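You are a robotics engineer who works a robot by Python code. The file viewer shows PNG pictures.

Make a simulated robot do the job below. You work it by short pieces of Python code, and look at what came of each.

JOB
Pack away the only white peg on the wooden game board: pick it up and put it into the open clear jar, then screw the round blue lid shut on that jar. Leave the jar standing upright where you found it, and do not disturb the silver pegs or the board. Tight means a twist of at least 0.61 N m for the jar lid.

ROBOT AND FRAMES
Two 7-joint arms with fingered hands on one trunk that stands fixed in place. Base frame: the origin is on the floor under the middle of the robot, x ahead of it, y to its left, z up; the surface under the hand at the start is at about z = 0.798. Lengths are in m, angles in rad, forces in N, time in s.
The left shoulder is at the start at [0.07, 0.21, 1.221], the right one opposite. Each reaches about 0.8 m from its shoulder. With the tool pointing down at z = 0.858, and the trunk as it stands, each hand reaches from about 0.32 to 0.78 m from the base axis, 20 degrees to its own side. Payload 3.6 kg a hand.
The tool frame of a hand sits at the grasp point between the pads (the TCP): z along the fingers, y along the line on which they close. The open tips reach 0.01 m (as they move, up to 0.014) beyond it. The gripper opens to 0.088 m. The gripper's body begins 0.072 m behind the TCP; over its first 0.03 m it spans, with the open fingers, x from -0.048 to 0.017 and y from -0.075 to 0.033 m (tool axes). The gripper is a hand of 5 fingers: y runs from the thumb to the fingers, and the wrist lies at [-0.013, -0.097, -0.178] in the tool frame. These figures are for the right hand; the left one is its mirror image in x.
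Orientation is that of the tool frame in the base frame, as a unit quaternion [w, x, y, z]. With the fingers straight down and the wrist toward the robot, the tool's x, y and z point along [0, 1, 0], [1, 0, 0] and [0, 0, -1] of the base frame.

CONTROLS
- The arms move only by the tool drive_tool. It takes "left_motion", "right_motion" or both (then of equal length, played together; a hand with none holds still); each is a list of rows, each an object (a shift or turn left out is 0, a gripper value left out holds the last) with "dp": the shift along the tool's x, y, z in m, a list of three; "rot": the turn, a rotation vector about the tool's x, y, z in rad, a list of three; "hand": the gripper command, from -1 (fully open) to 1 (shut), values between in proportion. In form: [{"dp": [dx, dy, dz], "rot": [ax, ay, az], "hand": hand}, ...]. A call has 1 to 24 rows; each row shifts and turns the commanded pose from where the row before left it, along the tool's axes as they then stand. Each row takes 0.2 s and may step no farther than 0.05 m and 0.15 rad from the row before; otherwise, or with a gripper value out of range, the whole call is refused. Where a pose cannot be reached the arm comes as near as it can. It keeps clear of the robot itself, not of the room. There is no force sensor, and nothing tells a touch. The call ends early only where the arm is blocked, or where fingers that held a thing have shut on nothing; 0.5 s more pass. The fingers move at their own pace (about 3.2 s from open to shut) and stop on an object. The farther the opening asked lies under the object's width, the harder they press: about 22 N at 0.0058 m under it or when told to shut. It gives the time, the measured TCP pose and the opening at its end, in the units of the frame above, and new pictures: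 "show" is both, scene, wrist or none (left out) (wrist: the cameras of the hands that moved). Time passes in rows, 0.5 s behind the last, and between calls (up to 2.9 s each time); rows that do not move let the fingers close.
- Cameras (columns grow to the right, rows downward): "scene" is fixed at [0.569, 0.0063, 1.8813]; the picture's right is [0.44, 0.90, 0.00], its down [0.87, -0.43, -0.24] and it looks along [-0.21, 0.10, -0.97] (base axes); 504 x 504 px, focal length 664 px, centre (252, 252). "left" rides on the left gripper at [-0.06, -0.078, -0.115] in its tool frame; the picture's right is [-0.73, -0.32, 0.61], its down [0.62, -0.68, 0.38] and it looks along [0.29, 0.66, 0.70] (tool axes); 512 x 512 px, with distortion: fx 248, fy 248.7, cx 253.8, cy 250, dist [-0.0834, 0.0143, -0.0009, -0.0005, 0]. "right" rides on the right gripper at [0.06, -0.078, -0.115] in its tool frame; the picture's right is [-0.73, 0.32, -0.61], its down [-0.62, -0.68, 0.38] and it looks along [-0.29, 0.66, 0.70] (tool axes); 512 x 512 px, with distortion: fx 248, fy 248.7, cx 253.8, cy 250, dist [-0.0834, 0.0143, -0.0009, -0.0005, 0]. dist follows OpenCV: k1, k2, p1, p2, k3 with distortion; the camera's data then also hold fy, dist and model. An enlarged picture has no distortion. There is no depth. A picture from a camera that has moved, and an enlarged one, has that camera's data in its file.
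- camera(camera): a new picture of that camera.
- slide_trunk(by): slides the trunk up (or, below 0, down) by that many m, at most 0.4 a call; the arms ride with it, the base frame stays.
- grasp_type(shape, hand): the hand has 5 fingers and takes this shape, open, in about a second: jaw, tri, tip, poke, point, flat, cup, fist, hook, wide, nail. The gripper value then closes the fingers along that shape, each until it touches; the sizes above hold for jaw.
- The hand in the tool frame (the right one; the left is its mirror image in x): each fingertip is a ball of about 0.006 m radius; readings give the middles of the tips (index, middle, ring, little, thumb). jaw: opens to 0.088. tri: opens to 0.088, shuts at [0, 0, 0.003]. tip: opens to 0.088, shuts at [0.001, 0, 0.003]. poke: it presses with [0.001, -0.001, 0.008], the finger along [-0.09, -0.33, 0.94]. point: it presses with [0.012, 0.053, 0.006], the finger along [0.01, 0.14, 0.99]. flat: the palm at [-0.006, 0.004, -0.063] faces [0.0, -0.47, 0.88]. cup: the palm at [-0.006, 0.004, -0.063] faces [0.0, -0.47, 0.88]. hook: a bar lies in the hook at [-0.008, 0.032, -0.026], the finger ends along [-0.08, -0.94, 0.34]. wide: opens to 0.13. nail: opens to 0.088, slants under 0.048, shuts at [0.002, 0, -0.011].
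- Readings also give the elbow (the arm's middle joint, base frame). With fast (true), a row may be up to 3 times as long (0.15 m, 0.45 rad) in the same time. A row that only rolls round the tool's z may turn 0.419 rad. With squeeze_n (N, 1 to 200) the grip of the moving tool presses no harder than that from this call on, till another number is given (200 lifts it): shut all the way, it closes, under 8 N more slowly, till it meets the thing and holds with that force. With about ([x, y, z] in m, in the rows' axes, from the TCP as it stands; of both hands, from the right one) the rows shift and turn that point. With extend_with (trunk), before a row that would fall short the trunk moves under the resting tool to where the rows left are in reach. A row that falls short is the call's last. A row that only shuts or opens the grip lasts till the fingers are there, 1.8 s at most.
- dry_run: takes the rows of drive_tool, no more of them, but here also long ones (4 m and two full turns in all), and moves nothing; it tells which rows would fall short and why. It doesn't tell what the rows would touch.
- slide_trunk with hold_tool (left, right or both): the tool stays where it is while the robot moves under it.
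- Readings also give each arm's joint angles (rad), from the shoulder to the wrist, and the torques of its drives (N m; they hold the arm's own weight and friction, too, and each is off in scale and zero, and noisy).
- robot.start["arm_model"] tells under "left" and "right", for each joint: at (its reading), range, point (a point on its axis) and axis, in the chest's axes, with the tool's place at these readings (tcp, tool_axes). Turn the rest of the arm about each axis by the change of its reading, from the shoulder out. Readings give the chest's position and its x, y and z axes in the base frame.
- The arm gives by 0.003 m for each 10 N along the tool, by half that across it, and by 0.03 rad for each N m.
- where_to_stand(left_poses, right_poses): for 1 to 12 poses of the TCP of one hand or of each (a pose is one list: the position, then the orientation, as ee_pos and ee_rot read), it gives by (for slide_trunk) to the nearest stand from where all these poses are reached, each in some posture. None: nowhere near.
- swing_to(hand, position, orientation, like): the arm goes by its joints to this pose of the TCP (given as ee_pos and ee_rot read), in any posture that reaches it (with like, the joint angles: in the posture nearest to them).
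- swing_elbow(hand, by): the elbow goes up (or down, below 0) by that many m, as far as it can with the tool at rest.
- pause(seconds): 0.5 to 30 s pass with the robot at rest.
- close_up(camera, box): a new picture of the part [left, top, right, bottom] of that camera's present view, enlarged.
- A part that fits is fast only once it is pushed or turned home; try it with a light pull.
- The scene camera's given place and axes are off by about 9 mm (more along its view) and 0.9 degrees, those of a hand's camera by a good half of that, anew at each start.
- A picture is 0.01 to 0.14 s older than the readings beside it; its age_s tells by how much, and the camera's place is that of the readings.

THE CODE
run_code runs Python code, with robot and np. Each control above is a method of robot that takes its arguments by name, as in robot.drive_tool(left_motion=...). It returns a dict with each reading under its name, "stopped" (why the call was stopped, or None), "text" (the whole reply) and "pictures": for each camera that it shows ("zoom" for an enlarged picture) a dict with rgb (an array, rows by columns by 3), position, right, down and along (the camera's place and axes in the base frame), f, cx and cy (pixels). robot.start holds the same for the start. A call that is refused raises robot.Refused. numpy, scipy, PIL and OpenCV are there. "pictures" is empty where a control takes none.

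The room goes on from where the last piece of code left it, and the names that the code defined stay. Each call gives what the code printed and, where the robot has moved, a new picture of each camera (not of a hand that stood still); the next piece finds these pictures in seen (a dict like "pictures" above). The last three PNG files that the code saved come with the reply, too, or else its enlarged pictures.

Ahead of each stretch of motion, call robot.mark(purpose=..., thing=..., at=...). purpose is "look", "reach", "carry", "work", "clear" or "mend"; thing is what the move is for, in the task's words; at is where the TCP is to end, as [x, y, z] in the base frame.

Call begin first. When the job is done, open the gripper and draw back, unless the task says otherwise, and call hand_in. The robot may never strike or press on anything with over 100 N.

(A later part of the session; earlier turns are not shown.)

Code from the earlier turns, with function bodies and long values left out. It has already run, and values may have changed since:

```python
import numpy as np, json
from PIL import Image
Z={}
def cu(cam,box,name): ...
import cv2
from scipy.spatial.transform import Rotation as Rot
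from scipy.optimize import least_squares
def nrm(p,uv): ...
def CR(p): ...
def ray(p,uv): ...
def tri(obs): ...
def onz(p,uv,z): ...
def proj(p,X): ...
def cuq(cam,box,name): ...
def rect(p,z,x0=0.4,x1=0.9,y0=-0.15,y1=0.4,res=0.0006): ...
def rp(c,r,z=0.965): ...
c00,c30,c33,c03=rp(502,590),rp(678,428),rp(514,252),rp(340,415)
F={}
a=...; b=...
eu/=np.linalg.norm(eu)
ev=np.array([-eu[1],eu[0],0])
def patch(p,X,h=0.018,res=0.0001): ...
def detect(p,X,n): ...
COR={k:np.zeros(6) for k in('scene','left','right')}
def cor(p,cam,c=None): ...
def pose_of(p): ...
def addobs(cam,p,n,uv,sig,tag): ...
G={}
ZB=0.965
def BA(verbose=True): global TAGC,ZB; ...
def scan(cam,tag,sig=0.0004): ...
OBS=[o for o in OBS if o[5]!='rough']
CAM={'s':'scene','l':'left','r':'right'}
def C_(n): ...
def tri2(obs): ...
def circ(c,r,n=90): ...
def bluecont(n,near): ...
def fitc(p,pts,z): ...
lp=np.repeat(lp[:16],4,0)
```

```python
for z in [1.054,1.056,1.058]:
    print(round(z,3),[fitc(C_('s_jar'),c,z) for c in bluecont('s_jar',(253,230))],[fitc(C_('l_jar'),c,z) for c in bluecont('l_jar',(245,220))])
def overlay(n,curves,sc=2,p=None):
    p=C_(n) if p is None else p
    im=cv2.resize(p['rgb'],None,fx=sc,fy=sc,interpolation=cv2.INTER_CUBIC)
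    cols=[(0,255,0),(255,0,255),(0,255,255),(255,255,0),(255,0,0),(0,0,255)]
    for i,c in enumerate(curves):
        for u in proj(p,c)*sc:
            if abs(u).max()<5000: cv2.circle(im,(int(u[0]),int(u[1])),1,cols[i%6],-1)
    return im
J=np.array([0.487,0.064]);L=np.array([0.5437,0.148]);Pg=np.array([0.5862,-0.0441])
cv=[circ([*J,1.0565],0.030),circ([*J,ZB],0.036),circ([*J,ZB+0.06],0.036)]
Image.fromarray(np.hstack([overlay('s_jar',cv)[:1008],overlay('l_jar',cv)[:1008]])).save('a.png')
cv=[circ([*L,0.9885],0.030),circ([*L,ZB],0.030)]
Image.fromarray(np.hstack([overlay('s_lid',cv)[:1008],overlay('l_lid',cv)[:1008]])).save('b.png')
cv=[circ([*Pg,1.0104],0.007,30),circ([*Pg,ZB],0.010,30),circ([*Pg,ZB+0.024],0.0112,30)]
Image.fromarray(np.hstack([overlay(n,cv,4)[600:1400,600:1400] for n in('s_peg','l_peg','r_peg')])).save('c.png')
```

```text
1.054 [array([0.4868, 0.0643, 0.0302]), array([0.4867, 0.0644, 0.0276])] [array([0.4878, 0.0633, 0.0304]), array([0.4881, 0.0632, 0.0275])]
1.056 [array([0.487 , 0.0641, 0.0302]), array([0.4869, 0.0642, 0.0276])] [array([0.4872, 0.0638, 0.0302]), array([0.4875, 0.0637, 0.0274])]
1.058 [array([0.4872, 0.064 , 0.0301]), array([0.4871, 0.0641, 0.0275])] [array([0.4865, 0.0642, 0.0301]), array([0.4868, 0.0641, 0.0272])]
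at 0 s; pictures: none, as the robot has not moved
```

View /workdir/runs/start0/a.png

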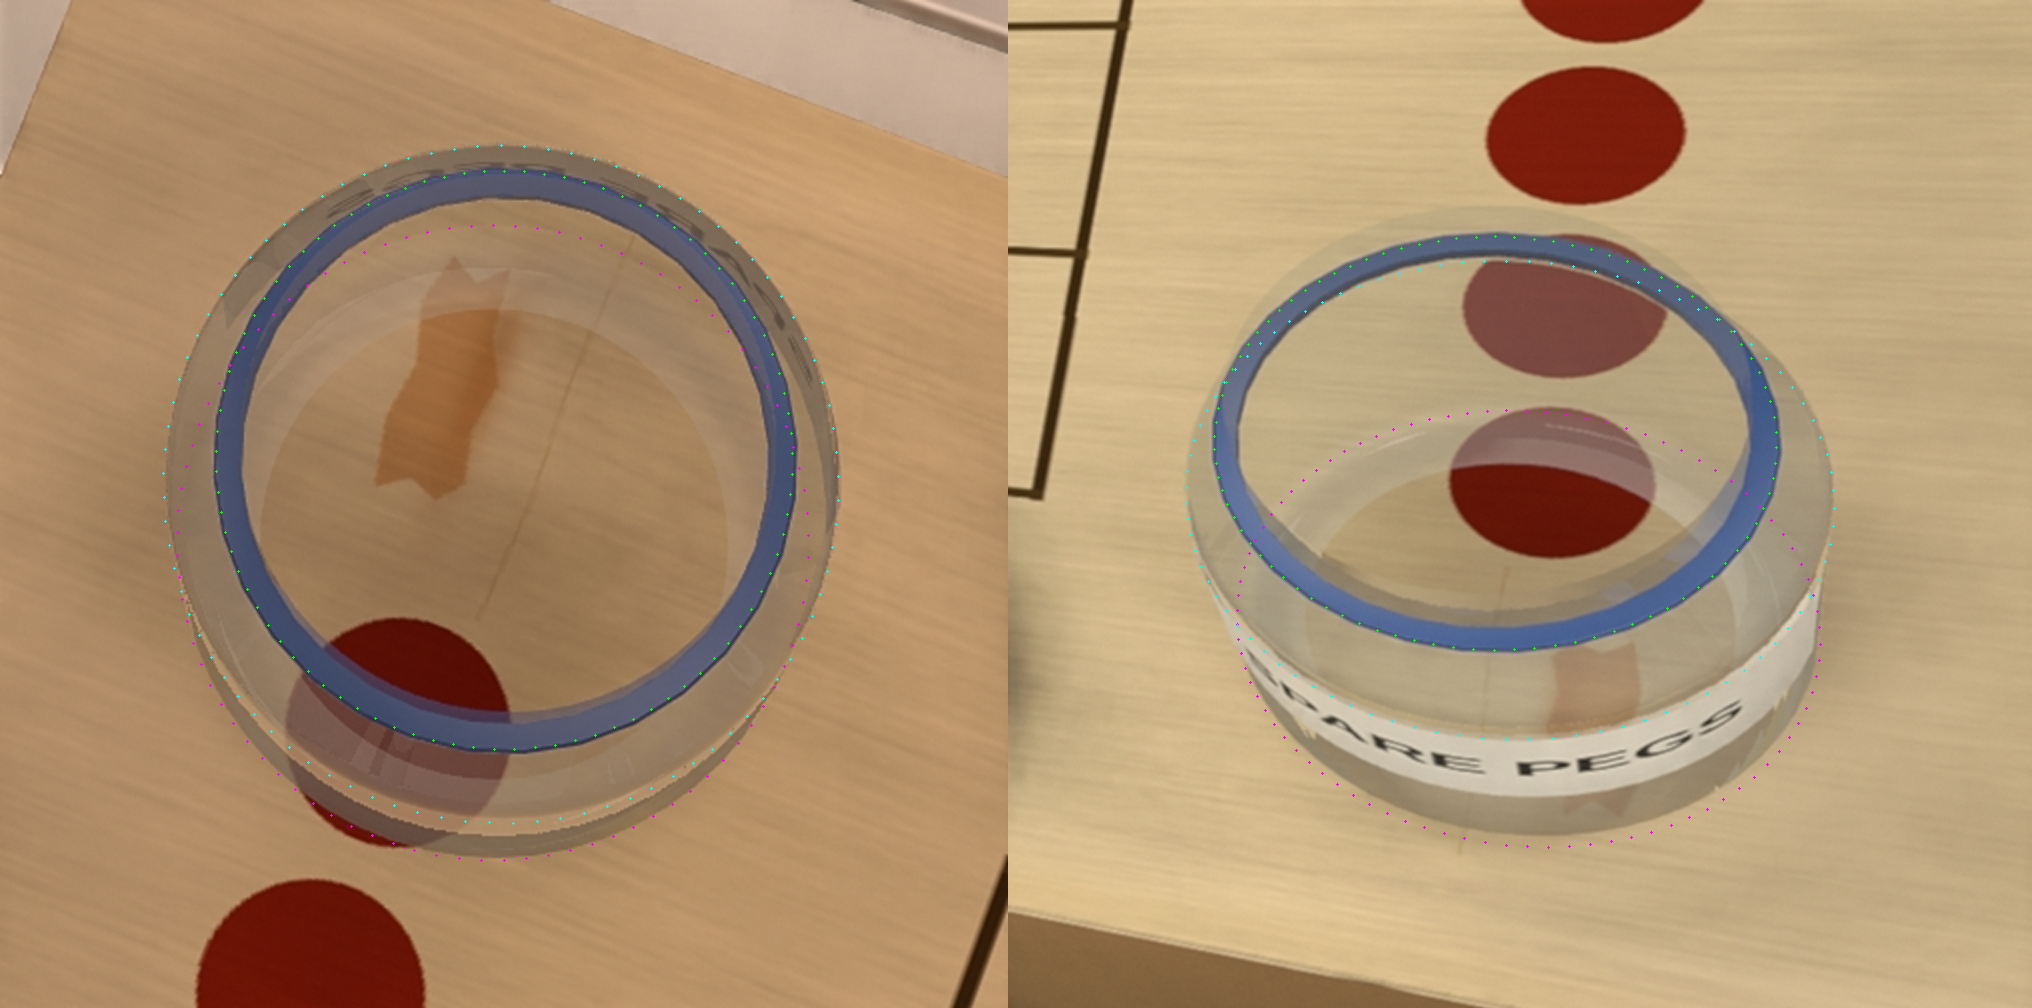

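View /workdir/runs/start0/b.png

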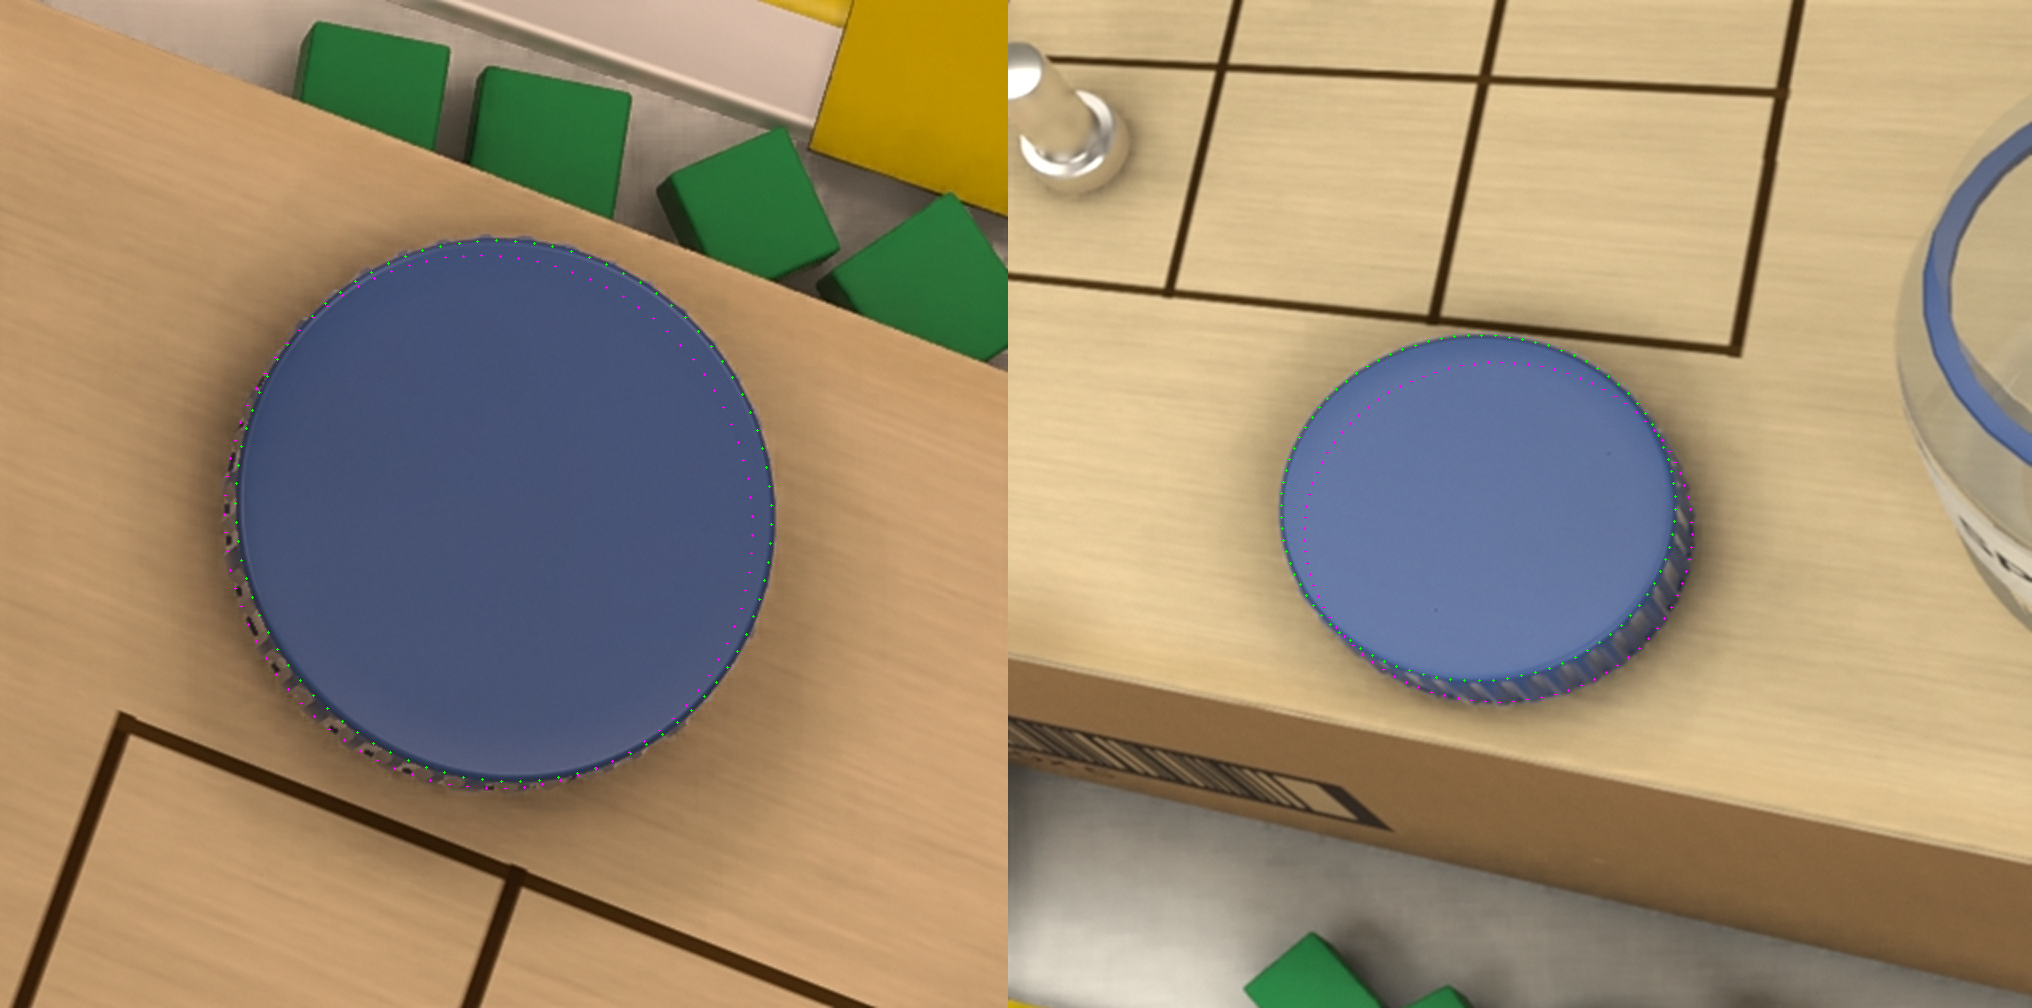

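View /workdir/runs/start0/c.png

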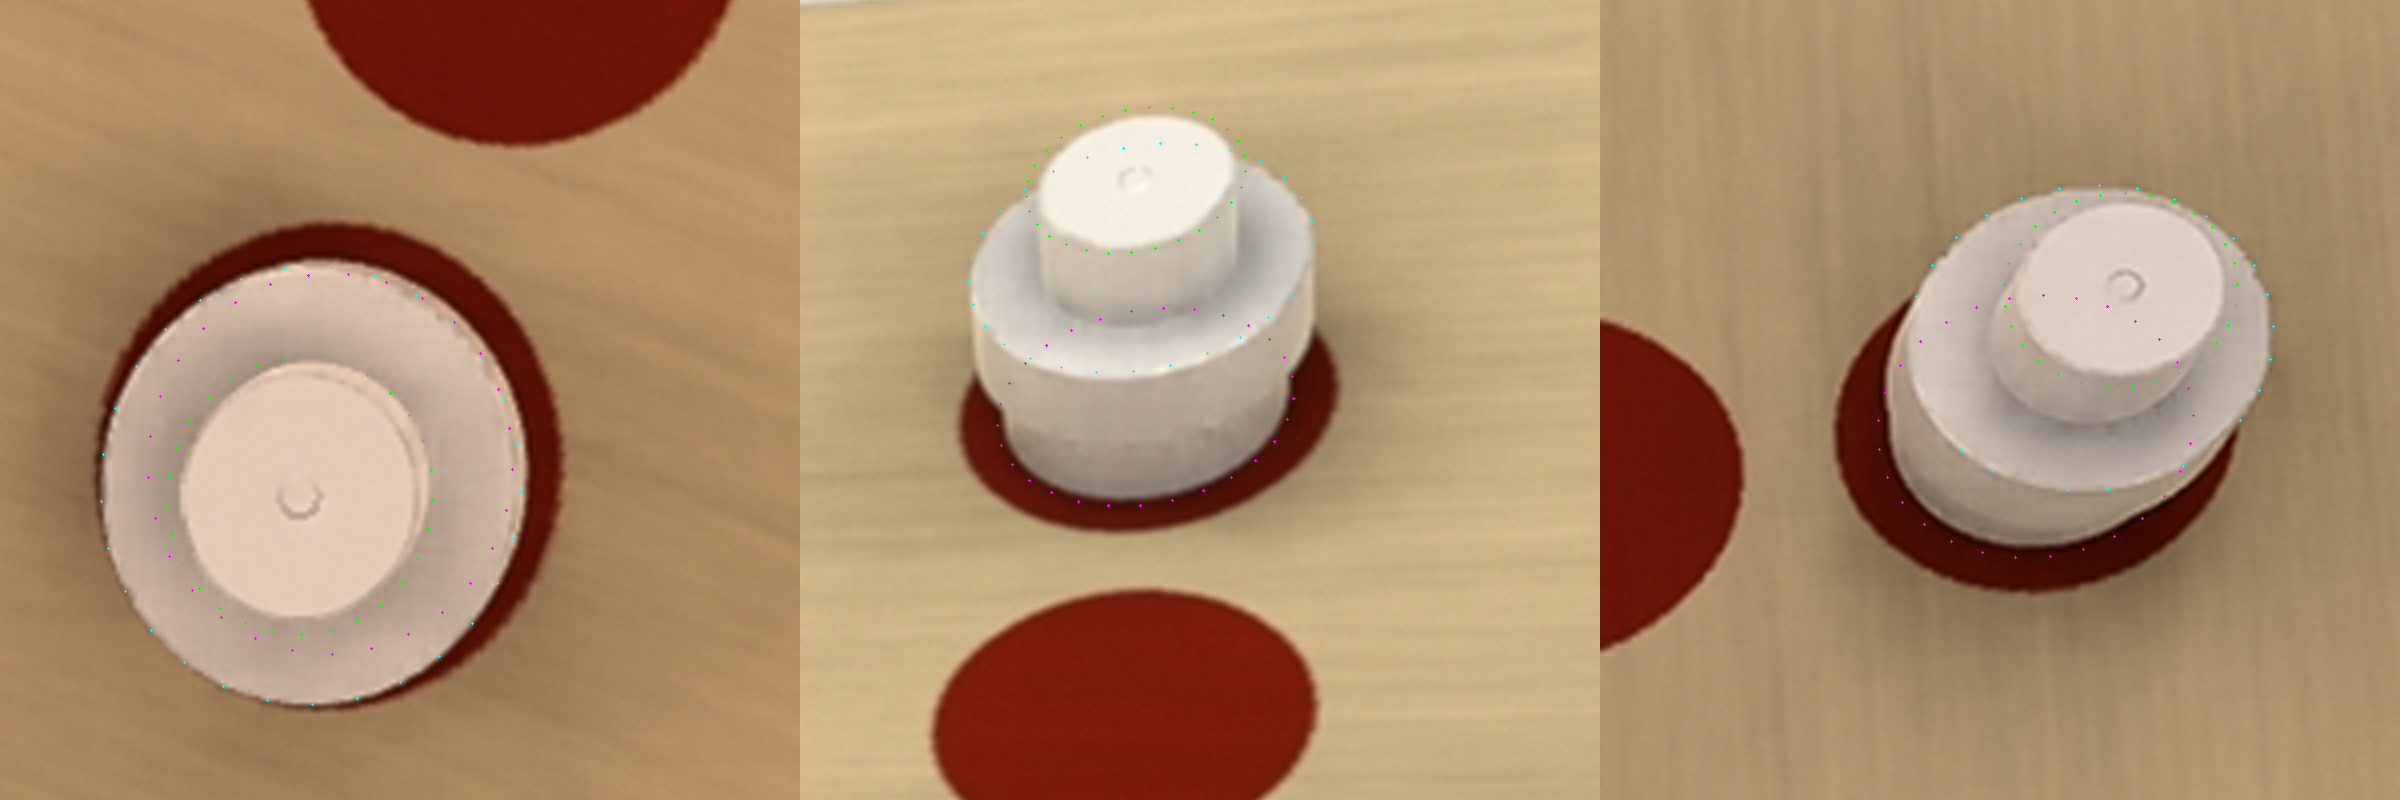

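```python
AM=robot.start['arm_model']
def fk(h,q,dz=0,full=False):
    m=AM[h];R=np.eye(3);t=np.zeros(3);pts=[]
    for a,p,q0,qi in zip(m['axis'],m['point'],m['at'],q):
        a=np.array(a);p=np.array(p);pts.append(R@p+t)
        Ri=cv2.Rodrigues(a/np.linalg.norm(a)*(qi-q0))[0]
        t=R@(p-Ri@p)+t;R=R@Ri
    off=np.array([0.0035,-0.0005,1.2202+dz]);Rc=np.array(robot.start['chest axes']).T
    P=Rc@(R@np.array(m['tcp'])+t)+off;RR=Rc@R@np.array(m['tool_axes']).T
    return (P,RR,np.array(pts)@Rc.T+off) if full else (P,RR)
def Rdown(psi):
    y=np.array([np.cos(psi),np.sin(psi),0]);z=np.array([0,0,-1.]);return np.array([np.cross(y,z),y,z]).T
def ik(h,P,R,q0,dz=0,w=0.01):
    rg=np.array(AM[h]['range']);mid=rg.mean(1);hw=(rg[:,1]-rg[:,0])/2
    def f(q):
        p,r=fk(h,q,dz);return np.r_[(p-P)*3,cv2.Rodrigues(r@R.T)[0].ravel(),w*((q-mid)/hw)**3]
    r=least_squares(f,np.clip(q0,rg[:,0]+1e-3,rg[:,1]-1e-3),bounds=rg.T,max_nfev=60);return r.x,np.linalg.norm(r.fun[:6])
print(fk('left',robot.start['left_joint angles']))
D=np.pi/180
for dz in (0,0.09,0.17):
    print('dz',dz)
    for seq in (range(0,151,30),range(0,-271,-30)):
        q=np.array(AM['left']['at'])
        for ps in seq:
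            q,e=ik('left',np.r_[J,1.066],Rdown(ps*D),q,dz);print(ps,q.round(2),round(e,3),fk('left',q,dz,True)[2][3].round(2))
```

```text
(array([0.43  , 0.2116, 1.3518]), array([[-0.001 ,  1.    ,  0.0005],
       [ 1.    ,  0.001 ,  0.0004],
       [ 0.0004,  0.0005, -1.    ]]))
dz 0
0 [-1.15  2.57  1.19  2.11  1.13 -1.26  1.64] 0.007 [0.32 0.35 1.32]
30 [-1.11  2.57  1.15  2.1   1.23 -1.41  2.05] 0.152 [0.32 0.35 1.33]
60 [-0.99  2.57  1.01  2.08  1.46 -1.41  2.43] 0.316 [0.31 0.36 1.36]
90 [-0.96  2.57  0.93  2.04  1.71 -1.41  2.81] 0.435 [0.3  0.36 1.36]
120 [-0.95  2.57  0.86  1.88  2.02 -1.41  3.  ] 0.506 [0.3  0.36 1.36]
150 [-0.92  2.57  0.68  1.68  2.4  -1.41  3.  ] 0.615 [0.3  0.36 1.37]
0 [-1.15  2.57  1.19  2.11  1.13 -1.26  1.64] 0.007 [0.32 0.35 1.32]
-30 [-0.97  2.52  0.95  2.09  1.27 -0.74  1.11] 0.0 [0.3  0.37 1.36]
-60 [-1.    2.47  0.93  1.95  1.88 -0.54  0.04] 0.0 [0.29 0.38 1.34]
-90 [-1.12  2.5   1.03  1.73  2.41 -0.8  -0.9 ] 0.0 [0.31 0.37 1.32]
-120 [-1.15  2.57  1.05  1.58  2.6  -1.12 -1.47] 0.063 [0.32 0.36 1.32]
-150 [-1.15  2.57  1.08  1.59  2.56 -1.38 -1.86] 0.188 [0.32 0.36 1.32]
-180 [-1.15  2.57  1.07  1.73  2.4  -1.41 -2.21] 0.323 [0.32 0.36 1.32]
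-210 [-1.07  2.57  0.99  1.87  2.21 -1.41 -2.61] 0.441 [0.32 0.36 1.34]
-240 [-1.    2.57  0.94  1.99  1.96 -1.41 -3.  ] 0.483 [0.31 0.36 1.35]
-270 [-1.    2.57  0.97  2.26  1.59 -1.41 -3.  ] 0.533 [0.31 0.36 1.35]
dz 0.09
0 [-1.15  2.57  0.91  2.16  0.9  -1.04  1.83] 0.1 [0.32 0.36 1.4 ]
30 [-1.15  2.57  0.98  2.16  1.08 -1.31  2.18] 0.213 [0.32 0.36 1.41]
60 [-1.15  2.57  0.98  2.09  1.3  -1.41  2.52] 0.325 [0.32 0.36 1.41]
90 [-1.15  2.57  0.94  2.01  1.56 -1.41  2.88] 0.421 [0.32 0.36 1.4 ]
120 [-1.15  2.57  0.9   1.81  1.9  -1.41  3.  ] 0.491 [0.32 0.36 1.4 ]
150 [-1.15  2.57  0.76  1.57  2.28 -1.41  3.  ] 0.603 [0.32 0.36 1.4 ]
0 [-1.15  2.57  0.91  2.16  0.9  -1.04  1.83] 0.1 [0.32 0.36 1.4 ]
-30 [-1.15  2.57  0.85  2.08  0.89 -0.67  1.37] 0.009 [0.32 0.36 1.4 ]
-60 [-1.15  2.54  0.81  1.93  1.59 -0.35  0.23] 0.0 [0.32 0.37 1.4 ]
-90 [-1.15  2.57  0.79  1.77  2.57 -0.54 -1.13] 0.042 [0.32 0.36 1.4 ]
-120 [-1.15  2.57  0.82  1.69  2.67 -0.88 -1.64] 0.147 [0.32 0.36 1.4 ]
-150 [-1.15  2.57  0.88  1.69  2.57 -1.15 -1.99] 0.261 [0.32 0.36 1.4 ]
-180 [-1.15  2.57  0.94  1.73  2.39 -1.37 -2.31] 0.357 [0.32 0.36 1.4 ]
-210 [-1.15  2.57  0.95  1.84  2.14 -1.41 -2.65] 0.427 [0.32 0.36 1.4 ]
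-240 [-1.15  2.57  0.94  1.95  1.85 -1.41 -3.  ] 0.457 [0.32 0.36 1.4 ]
-270 [-1.15  2.57  0.93  2.22  1.45 -1.41 -3.  ] 0.497 [0.32 0.36 1.4 ]
dz 0.17
0 [-1.15  2.57  0.71  2.17  0.7  -0.88  1.99] 0.227 [0.32 0.36 1.48]
30 [-1.15  2.57  0.78  2.17  0.94 -1.14  2.29] 0.325 [0.32 0.36 1.48]
60 [-1.15  2.57  0.84  2.13  1.22 -1.31  2.6 ] 0.419 [0.32 0.36 1.48]
90 [-1.15  2.57  0.87  2.05  1.52 -1.4   2.92] 0.488 [0.32 0.36 1.48]
120 [-1.15  2.57  0.84  1.83  1.89 -1.41  3.  ] 0.548 [0.32 0.36 1.48]
150 [-1.15  2.57  0.66  1.63  2.3  -1.3   3.  ] 0.64 [0.32 0.36 1.48]
0 [-1.15  2.57  0.71  2.17  0.7  -0.88  1.99] 0.227 [0.32 0.36 1.48]
-30 [-1.15  2.57  0.64  2.09  0.55 -0.53  1.65] 0.151 [0.32 0.36 1.48]
-60 [-1.15  2.57  0.6   1.97  1.06 -0.14  0.7 ] 0.131 [0.32 0.36 1.48]
-90 [-1.15  2.57  0.61  1.85 -0.37  0.35  1.73] 0.177 [0.32 0.36 1.48]
-120 [-1.15  2.57  0.66  1.78 -0.39  0.69  1.33] 0.266 [0.32 0.36 1.48]
-150 [-1.15  2.57  0.72  1.76 -0.55  0.97  1.05] 0.366 [0.32 0.36 1.48]
-180 [-1.15  2.57  0.78  1.79 -0.77  1.18  0.76] 0.452 [0.32 0.36 1.48]
-210 [-1.15  2.57  0.84  1.86 -1.03  1.33  0.45] 0.507 [0.32 0.36 1.48]
-240 [-1.15  2.57  0.87  1.96 -1.32  1.41  0.12] 0.52 [0.32 0.36 1.48]
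-270 [-1.15  2.57  0.87  2.05 -1.62  1.4  -0.22] 0.488 [0.32 0.36 1.48]
at 0 s; pictures: none, as the robot has not moved
```

```python
for h,sg,q00 in (('left',1,[1.5,0.7,-1.5,1.8,1.5,-0.5,0]),('right',-1,[1.5,0.7,-1.5,1.8,1.5,-0.5,0])):
  for dz in (0,0.09,0.17):
    print(h,'dz',dz)
    for seq in (range(-30,91,30),range(-60,-241,-30)):
        q=np.array(q00)
        for ps in seq:
            q,e=ik(h,np.r_[J,1.066],Rdown(sg*ps*D),q,dz)
            print(sg*ps,q.round(2),round(e,3),fk(h,q,dz,True)[2][3].round(2))
            if e>0.02:break
```

```text
left dz 0
-30 [ 1.86  0.74 -1.82  2.09  1.2  -1.    0.99] 0.0 [0.31 0.4  1.28]
0 [ 2.14  0.5  -2.12  2.11  1.19 -1.12  1.71] 0.0 [0.32 0.34 1.36]
30 [ 2.31  0.2  -2.3   1.99  1.5  -1.17  2.18] 0.0 [0.31 0.25 1.41]
60 [ 2.36 -0.02 -2.4   1.78  1.9  -1.27  2.42] 0.0 [0.3  0.18 1.42]
90 [ 2.32 -0.17 -2.52  1.53  2.29 -1.41  2.6 ] 0.0 [0.31 0.14 1.41]
-60 [ 1.68  0.8  -1.63  1.95  1.57 -0.92  0.13] 0.0 [0.3  0.41 1.24]
-90 [ 1.66  0.72 -1.62  1.73  2.02 -1.04 -0.67] 0.0 [0.32 0.39 1.24]
-120 [ 1.76  0.56 -1.79  1.48  2.37 -1.27 -1.33] 0.0 [0.34 0.35 1.27]
-150 [ 2.05  0.25 -2.35  1.3   2.86 -1.41 -2.08] 0.022 [0.35 0.26 1.34]
left dz 0.09
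-30 [ 1.55  0.74 -1.77  2.07  0.9  -0.99  1.03] 0.0 [0.32 0.4  1.3 ]
0 [ 1.87  0.49 -2.14  2.08  0.89 -1.15  1.84] 0.0 [0.34 0.33 1.38]
30 [ 2.07  0.17 -2.33  1.97  1.25 -1.19  2.36] 0.0 [0.35 0.24 1.44]
60 [ 2.11 -0.04 -2.42  1.76  1.69 -1.25  2.6 ] 0.0 [0.34 0.18 1.45]
90 [ 2.08 -0.15 -2.49  1.51  2.09 -1.37  2.77] 0.0 [0.35 0.15 1.44]
-60 [ 1.39  0.79 -1.56  1.93  1.33 -0.86  0.13] 0.0 [0.3  0.41 1.27]
-90 [ 1.42  0.72 -1.57  1.71  1.85 -0.96 -0.72] 0.0 [0.32 0.39 1.27]
-120 [ 1.55  0.56 -1.76  1.46  2.22 -1.19 -1.38] 0.0 [0.35 0.35 1.3 ]
-150 [ 1.71  0.32 -2.06  1.23  2.5  -1.41 -1.97] 0.0 [0.37 0.28 1.34]
-180 [ 1.95  0.01 -2.57  1.23  2.84 -1.41 -2.6 ] 0.056 [0.36 0.2  1.4 ]
left dz 0.17
-30 [ 1.23  0.72 -1.65  1.97  0.68 -0.97  0.98] 0.0 [0.31 0.39 1.31]
0 [ 1.58  0.5  -2.07  1.99  0.65 -1.19  1.83] 0.0 [0.35 0.33 1.38]
30 [ 1.81  0.17 -2.34  1.87  1.04 -1.24  2.43] 0.0 [0.37 0.24 1.44]
60 [ 1.86 -0.04 -2.43  1.67  1.5  -1.27  2.7 ] 0.0 [0.37 0.18 1.46]
90 [ 1.84 -0.14 -2.49  1.41  1.92 -1.35  2.86] 0.0 [0.37 0.15 1.45]
-60 [ 1.12  0.75 -1.47  1.84  1.16 -0.81  0.06] 0.0 [0.29 0.4  1.29]
-90 [ 1.2   0.67 -1.52  1.61  1.73 -0.91 -0.81] 0.0 [0.31 0.38 1.3 ]
-120 [ 1.36  0.52 -1.71  1.36  2.11 -1.14 -1.47] 0.0 [0.34 0.34 1.33]
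-150 [ 1.5   0.3  -1.98  1.12  2.34 -1.38 -2.01] 0.0 [0.37 0.27 1.36]
-180 [ 1.72 -0.03 -2.57  1.03  2.76 -1.41 -2.64] 0.021 [0.38 0.19 1.41]
right dz 0
30 [ 1.92  0.3  -1.88  1.87  1.21 -0.99  1.23] 0.0 [ 0.36 -0.27  1.32]
0 [ 2.14  0.06 -2.07  1.82  1.36 -1.11  1.82] 0.0 [ 0.34 -0.21  1.37]
-30 [ 2.25 -0.17 -2.19  1.63  1.7  -1.24  2.15] 0.0 [ 0.31 -0.14  1.39]
-60 [ 2.25 -0.36 -2.31  1.36  2.08 -1.41  2.36] 0.0 [ 0.3  -0.08  1.38]
-90 [ 2.3  -0.4  -2.47  1.32  2.44 -1.41  2.62] 0.124 [ 0.29 -0.07  1.39]
60 [ 1.72  0.4  -1.67  1.78  1.45 -0.89  0.41] 0.0 [ 0.36 -0.3   1.26]
90 [ 1.64  0.37 -1.59  1.57  1.9  -0.98 -0.45] 0.0 [ 0.37 -0.29  1.24]
120 [ 1.69  0.22 -1.68  1.27  2.3  -1.23 -1.17] 0.0 [ 0.37 -0.25  1.25]
150 [ 1.93 -0.03 -2.19  1.04  2.86 -1.41 -1.91] 0.036 [ 0.36 -0.18  1.31]
right dz 0.09
30 [ 1.66  0.29 -1.88  1.85  0.93 -1.    1.3 ] 0.0 [ 0.37 -0.27  1.33]
0 [ 1.9   0.04 -2.11  1.79  1.09 -1.14  1.95] 0.0 [ 0.37 -0.2   1.39]
-30 [ 2.   -0.2  -2.23  1.61  1.47 -1.25  2.3 ] 0.0 [ 0.35 -0.13  1.42]
-60 [ 1.99 -0.36 -2.32  1.33  1.86 -1.4   2.51] 0.0 [ 0.33 -0.08  1.41]
-90 [ 2.02 -0.4  -2.45  1.23  2.24 -1.41  2.75] 0.094 [ 0.33 -0.07  1.41]
60 [ 1.46  0.4  -1.65  1.76  1.2  -0.87  0.42] 0.0 [ 0.36 -0.3   1.28]
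90 [ 1.43  0.36 -1.58  1.54  1.72 -0.91 -0.49] 0.0 [ 0.37 -0.29  1.27]
120 [ 1.5   0.21 -1.68  1.25  2.15 -1.15 -1.23] 0.0 [ 0.38 -0.25  1.28]
150 [ 1.67 -0.05 -2.07  0.91  2.62 -1.41 -1.91] 0.001 [ 0.38 -0.17  1.33]
180 [ 1.86 -0.21 -2.43  1.02  2.86 -1.41 -2.43] 0.121 [ 0.36 -0.13  1.37]
right dz 0.17
30 [ 1.38  0.29 -1.82  1.75  0.69 -1.02  1.25] 0.0 [ 0.37 -0.27  1.33]
0 [ 1.63  0.04 -2.11  1.7   0.86 -1.19  1.97] 0.0 [ 0.38 -0.2   1.39]
-30 [ 1.74 -0.2  -2.25  1.51  1.26 -1.29  2.36] 0.0 [ 0.37 -0.13  1.42]
-60 [ 1.73 -0.36 -2.33  1.23  1.66 -1.41  2.57] 0.0 [ 0.35 -0.08  1.42]
-90 [ 1.76 -0.4  -2.45  1.1   2.06 -1.41  2.82] 0.087 [ 0.35 -0.07  1.42]
60 [ 1.21  0.38 -1.58  1.66  1.01 -0.84  0.35] 0.0 [ 0.35 -0.3   1.29]
90 [ 1.22  0.33 -1.54  1.45  1.59 -0.88 -0.58] 0.0 [ 0.35 -0.28  1.29]
120 [ 1.32  0.17 -1.66  1.14  2.04 -1.12 -1.32] 0.0 [ 0.37 -0.24  1.31]
150 [ 1.44 -0.09 -1.97  0.75  2.41 -1.41 -1.96] 0.001 [ 0.37 -0.16  1.34]
180 [ 1.66 -0.29 -2.54  0.82  2.86 -1.41 -2.51] 0.095 [ 0.36 -0.11  1.39]
at 0 s; pictures: none, as the robot has not moved
```

```python
from scipy.spatial.transform import Slerp
from scipy.interpolate import CubicSpline, PchipInterpolator
def q2R(q): return Rot.from_quat([q[1],q[2],q[3],q[0]]).as_matrix()
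def R2q(R):
    q=Rot.from_matrix(R).as_quat();return [float(q[3]),float(q[0]),float(q[1]),float(q[2])]
ST=dict(robot.start)
CMD={h:(np.array(ST[h+'_ee_pos']),q2R(ST[h+'_ee_rot'])) for h in('left','right')}
def meas(h): return np.array(ST[h+'_ee_pos']),q2R(ST[h+'_ee_rot'])
def Rside(th,pitch):
    # tool z heading th, pitched down; tool y level; x up (right hand)
    z=np.array([np.cos(th)*np.cos(pitch),np.sin(th)*np.cos(pitch),-np.sin(pitch)]);y=np.array([np.sin(th),-np.cos(th),0]);return np.array([np.cross(y,z),y,z]).T
def path(h,wps,n=None,v=0.03,w=0.10,start=None):
    P0,R0=CMD[h] if start is None else start
    Ps=np.array([P0]+[np.array(p,float) for p,_ in wps]);Rs=Rot.from_matrix([R0]+[r for _,r in wps])
    seg=np.array([max(np.linalg.norm(Ps[i+1]-Ps[i])/v,(Rs[i].inv()*Rs[i+1]).magnitude()/w,1e-3) for i in range(len(wps))])
    s=np.r_[0,np.cumsum(seg)]
    if n is None:n=int(np.ceil(s[-1]))+2
    k=np.arange(n)+.5;vel=np.minimum(1,np.minimum(k,n-k)/2.0);u=np.clip(np.cumsum(vel)/vel.sum()*s[-1],0,s[-1])
    return list(zip(PchipInterpolator(s,Ps)(u),Slerp(s,Rs)(u).as_matrix()))
def rows(h,poses,hand=None):
    P,R=CMD[h];out=[]
    for i,(p,r) in enumerate(poses):
        d={'dp':[float(a) for a in R.T@(p-P)],'rot':[float(a) for a in Rot.from_matrix(R.T@r).as_rotvec()]}
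        if hand is not None:
            g=hand[i] if hasattr(hand,'__len__') else hand
            if g is not None:d['hand']=float(g)
        out.append(d);P,R=p,r
    return out
def gap(g): return 1-g/0.044
def yaw(R): return np.arctan2(R[1,1],R[0,1])/D
def report(hs):
    print('t',ST['clock'],'stopped',ST['stopped'],'chest z',ST['chest position'][2])
    for h in hs:
        p,r=meas(h);print(h,p,'yaw',round(yaw(r),2),'err',p-CMD[h][0],Rot.from_matrix(r@CMD[h][1].T).as_rotvec(),'gap',ST[h+'_finger_gap']);print('  q',ST[h+'_joint angles'],'tau',ST[h+'_joint torques'],'elbow',ST[h+'_elbow']);print('  tips',ST[h+'_fingertips'])
LOG=[]
def go(left=None,right=None,lh=None,rh=None,**kw):
    a={}
    if left is not None:a['left_motion']=rows('left',left,lh)
    if right is not None:a['right_motion']=rows('right',right,rh)
    r=robot.drive_tool(**a,**kw);ST.update(r);LOG.append({k:v for k,v in r.items() if k!='pictures'})
    if left is not None:CMD['left']=left[-1]
    if right is not None:CMD['right']=right[-1]
    if r['stopped']:print(r['text'])
    report([h for h in('left','right') if h+'_motion' in a]);return r
def dry(left=None,right=None):
    a={}
    if left is not None:a['left_motion']=rows('left',left)
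    if right is not None:a['right_motion']=rows('right',right)
    print(robot.dry_run(**a)['text'])
q=np.array(AM['right']['at'])
for P,R in [(np.r_[Pg,1.005],Rdown(35*D)),(np.r_[J,1.07],Rdown(45*D))]+[(np.r_[J,1.025],Rside(t*D,p*D)) for t in(60,80,100,120) for p in(0,15,30)]:
    q,e=ik('right',P,R,q);print(P,R[:,2],q.round(2),round(e,3),fk('right',q,0,True)[2][3].round(2))
dry(right=[(np.r_[Pg,1.09],Rdown(35*D)),(np.r_[Pg,1.005],Rdown(35*D)),(np.r_[Pg,1.12],Rdown(35*D)),(np.r_[J,1.12],Rdown(35*D)),(np.r_[J,1.06],Rdown(35*D)),(np.r_[J,1.11],Rdown(35*D)),(np.r_[J,1.05]+[0.01,-0.08,0],Rside(100*D,15*D)),(np.r_[J,1.025],Rside(100*D,15*D))])
cu('scene',[250,0,500,250],'s_hand')
```

```text
[ 0.5862 -0.0441  1.005 ] [ 0.  0. -1.] [ 1.55  0.56 -1.65  1.61  1.21 -0.91  0.58] 0.0 [ 0.35 -0.35  1.21]
[0.487 0.064 1.07 ] [ 0.  0. -1.] [ 1.82  0.37 -1.76  1.84  1.3  -0.93  0.84] 0.0 [ 0.36 -0.3   1.29]
[0.487 0.064 1.025] [ 0.5    0.866 -0.   ] [ 0.    0.04 -0.63  2.04 -0.49 -0.51  2.05] 0.0 [ 0.09 -0.21  0.91]
[0.487 0.064 1.025] [ 0.483   0.8365 -0.2588] [ 0.14  0.1  -0.72  2.13 -0.35 -0.9   1.87] 0.0 [ 0.14 -0.22  0.92]
[0.487 0.064 1.025] [ 0.433  0.75  -0.5  ] [ 0.2  -0.02 -0.68  2.16 -0.28 -1.23  1.58] 0.0 [ 0.16 -0.19  0.92]
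[0.487 0.064 1.025] [ 0.1736  0.9848 -0.    ] [ 0.17  0.26 -0.62  1.99  0.38 -0.39  1.53] 0.0 [ 0.15 -0.27  0.93]
[0.487 0.064 1.025] [ 0.1677  0.9513 -0.2588] [ 0.31  0.33 -0.7   2.08  0.27 -0.71  1.63] 0.0 [ 0.18 -0.29  0.94]
[0.487 0.064 1.025] [ 0.1504  0.8529 -0.5   ] [ 0.62  0.46 -0.95  2.12  0.25 -1.    1.83] 0.0 [ 0.25 -0.33  1.  ]
[0.487 0.064 1.025] [-0.1736  0.9848 -0.    ] [ 0.4   0.41 -0.71  1.8   1.53 -0.41  0.67] 0.0 [ 0.2  -0.32  0.96]
[0.487 0.064 1.025] [-0.1677  0.9513 -0.2588] [ 0.57  0.51 -0.84  1.9   1.08 -0.51  1.12] 0.0 [ 0.24 -0.34  1.  ]
[0.487 0.064 1.025] [-0.1504  0.8529 -0.5   ] [ 0.82  0.59 -1.06  1.96  0.85 -0.67  1.41] 0.0 [ 0.28 -0.36  1.05]
[0.487 0.064 1.025] [-0.5    0.866 -0.   ] [ 0.55  0.32 -0.66  1.51  1.97 -0.86  0.26] 0.0 [ 0.24 -0.29  0.98]
[0.487 0.064 1.025] [-0.483   0.8365 -0.2588] [ 0.7   0.44 -0.83  1.61  1.81 -0.78  0.41] 0.0 [ 0.27 -0.32  1.01]
[0.487 0.064 1.025] [-0.433  0.75  -0.5  ] [ 0.92  0.54 -1.06  1.7   1.63 -0.71  0.6 ] 0.0 [ 0.3  -0.35  1.06]
every row is in reach
right fingertips at the last pose, as now bent (base frame): [[0.534, 0.075, 1.029], [0.536, 0.073, 1.015], [0.537, 0.066, 1.003], [0.538, 0.047, 0.994], [0.437, 0.056, 1.024]]
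s_hand {'position': array([0.569 , 0.0063, 1.8813]), 'right': array([0.4412, 0.8974, 0.    ]), 'down': array([ 0.8718, -0.4286, -0.2372]), 'along': array([-0.2129,  0.1047, -0.9715]), 'f': 1338.4, 'cx': 4.0, 'cy': 508.0, 'age_s': 0.022, 'rgb': (504, 504, 3)}
at 0 s; pictures: scene, s_hand.png
```

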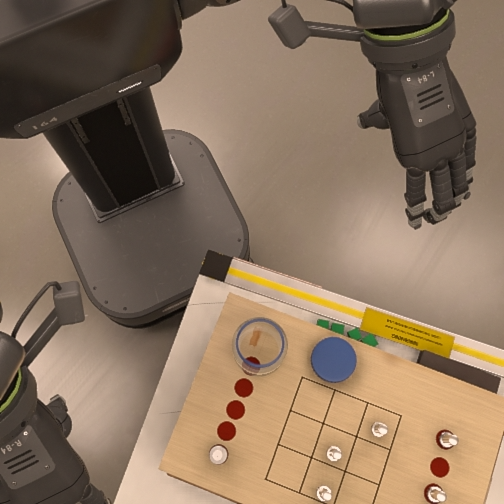

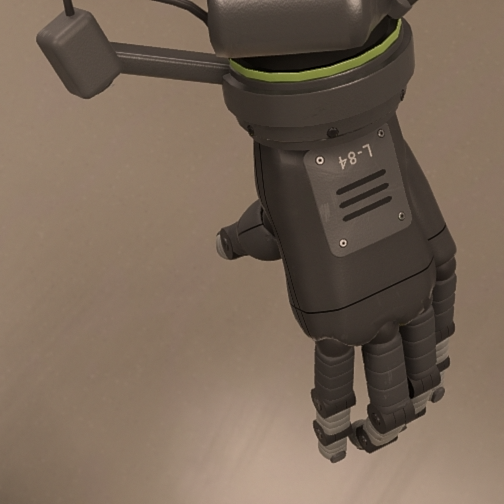

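```python
robot.mark(purpose='reach',thing='white peg',at=[0.586,-0.044,1.005])
r=robot.grasp_type(shape='tri',hand='right');ST.update(r);report(['right'])
ps=path('right',[(np.r_[Pg,1.085],Rdown(35*D))],v=0.03)
go(right=ps,rh=gap(0.04))
scan('right','t1',0.0006);BA()
```

```text
t 0.9 stopped None chest z 1.2202
right [ 0.5341 -0.1307  1.311 ] yaw 0.0 err [ 0.     -0.0002  0.0004] [0. 0. 0.] gap 0.0862
  q [2.384, 0.613, -1.822, 1.606, 1.703, -1.414, 0.965] tau [10.97, -1.94, 4.24, -3.19, -0.4, 0.37, 0.05] elbow [0.2593, -0.3646, 1.4069]
  tips [[0.0075, 0.0493, 0.0024], [-0.0069, 0.0497, 0.0036], [-0.0207, -0.0076, -0.042], [-0.0305, -0.008, -0.0452], [0.0003, -0.0505, 0.0016]]
t 4.3 stopped None chest z 1.22
right [ 0.5872 -0.0452  1.0848] yaw 34.72 err [ 0.001  -0.0011 -0.0002] [-0.0001 -0.0045 -0.0049] gap 0.0403
  q [1.962, 0.515, -1.979, 1.623, 1.56, -0.775, 0.572] tau [14.16, -0.47, 5.49, -1.94, -0.17, 0.51, -0.02] elbow [0.3319, -0.337, 1.3159]
  tips [[0.0072, 0.0262, 0.003], [-0.0068, 0.0259, 0.003], [-0.0206, -0.0059, -0.0466], [-0.0313, -0.0067, -0.0512], [-0.0004, -0.0259, 0.0017]]
right t1 ['g00', 'g01', 'g02', 'g03', 'g10', 'g11', 'g12', 'g13', 'g20', 'g21', 'g22', 'g23', 'g30', 'g31', 'g33', 'c4', 'c3', 'c2', 'd2', 'd4', 'd5']
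ZB 0.972401466660254 sd z,xy 0.003388458368231667 [0.0016 0.0015] rms 0.16446346174754958 n 76
{'scene': array([ 0.0025, -0.0042, -0.0061,  0.0098,  0.0027, -0.0027]), 'left': array([ 0.0004, -0.0034,  0.0039,  0.0001, -0.0009,  0.0008]), 'right': array([ 0.0007,  0.0013,  0.0021, -0.0045, -0.0028, -0.0026])}
g00 [0.5473 0.0992 0.9724]
at 4 s; pictures: scene, right, scan_right.png
```

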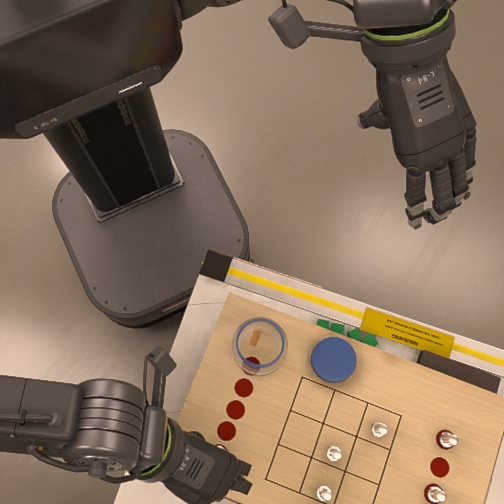

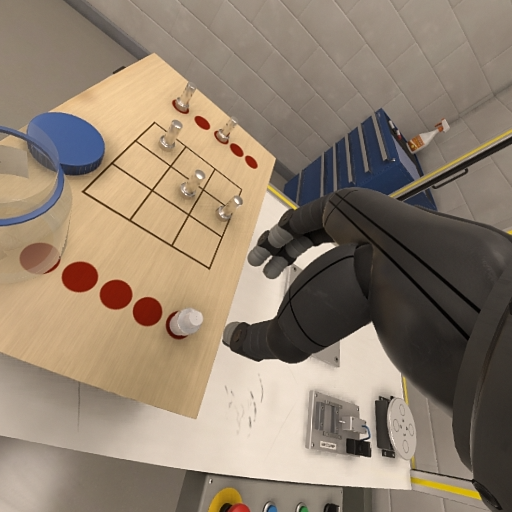

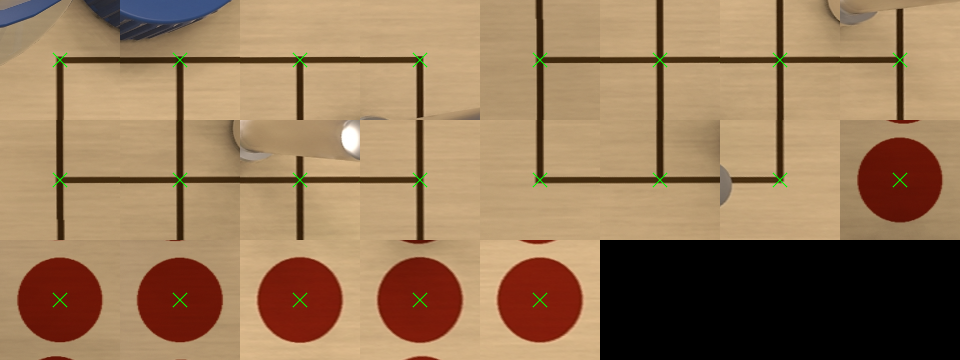

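```python
def tipsW(h):
    p,R=meas(h);return p+np.array(ST[h+'_fingertips'])@R.T
def sph(p,c,r=0.006,n=24):
    d=c-p['position'];d/=np.linalg.norm(d);a=np.cross(d,[0.3,0.5,0.8]);a/=np.linalg.norm(a);b=np.cross(d,a);t=np.linspace(0,2*np.pi,n)
    return c+r*(np.outer(np.cos(t),a)+np.outer(np.sin(t),b))
def zoomat(cam,X,h,name):
    full=robot.camera(camera=cam)['pictures'][cam];W=full['rgb'].shape[0];uv=proj(cor(full,cam),X)[0]
    l=int(np.clip(uv[0]-h,0,W-2*h));t=int(np.clip(uv[1]-h,0,W-2*h));cuq(cam,[l,t,l+2*h,t+2*h],name);return C_(name)
NS=[0]
def save(im):
    NS[0]+=1;Image.fromarray(im).save(f'v{NS[0]}.png')
T=tipsW('right')
p=zoomat('right',meas('right')[0]-[0,0,0.03],80,'r2');save(overlay('r2',[sph(p,T[i]) for i in(0,1,4)]))
p=zoomat('left',meas('right')[0],43,'l2');save(overlay('l2',[sph(p,T[i]) for i in(0,1,4)]))
p=zoomat('right',np.r_[J,1.05],100,'r3');save(overlay('r3',[]))
print('peg top',tri2([('s_peg',(224.5,274)),('l_peg',(234,195.5)),('r_peg',(281,221.5))]))
```

```text
peg top (array([ 0.5881, -0.0457,  1.0081]), [np.float64(0.0001), np.float64(0.0002), np.float64(0.0003)])
at 4 s; pictures: v1.png, v2.png, v3.png
```

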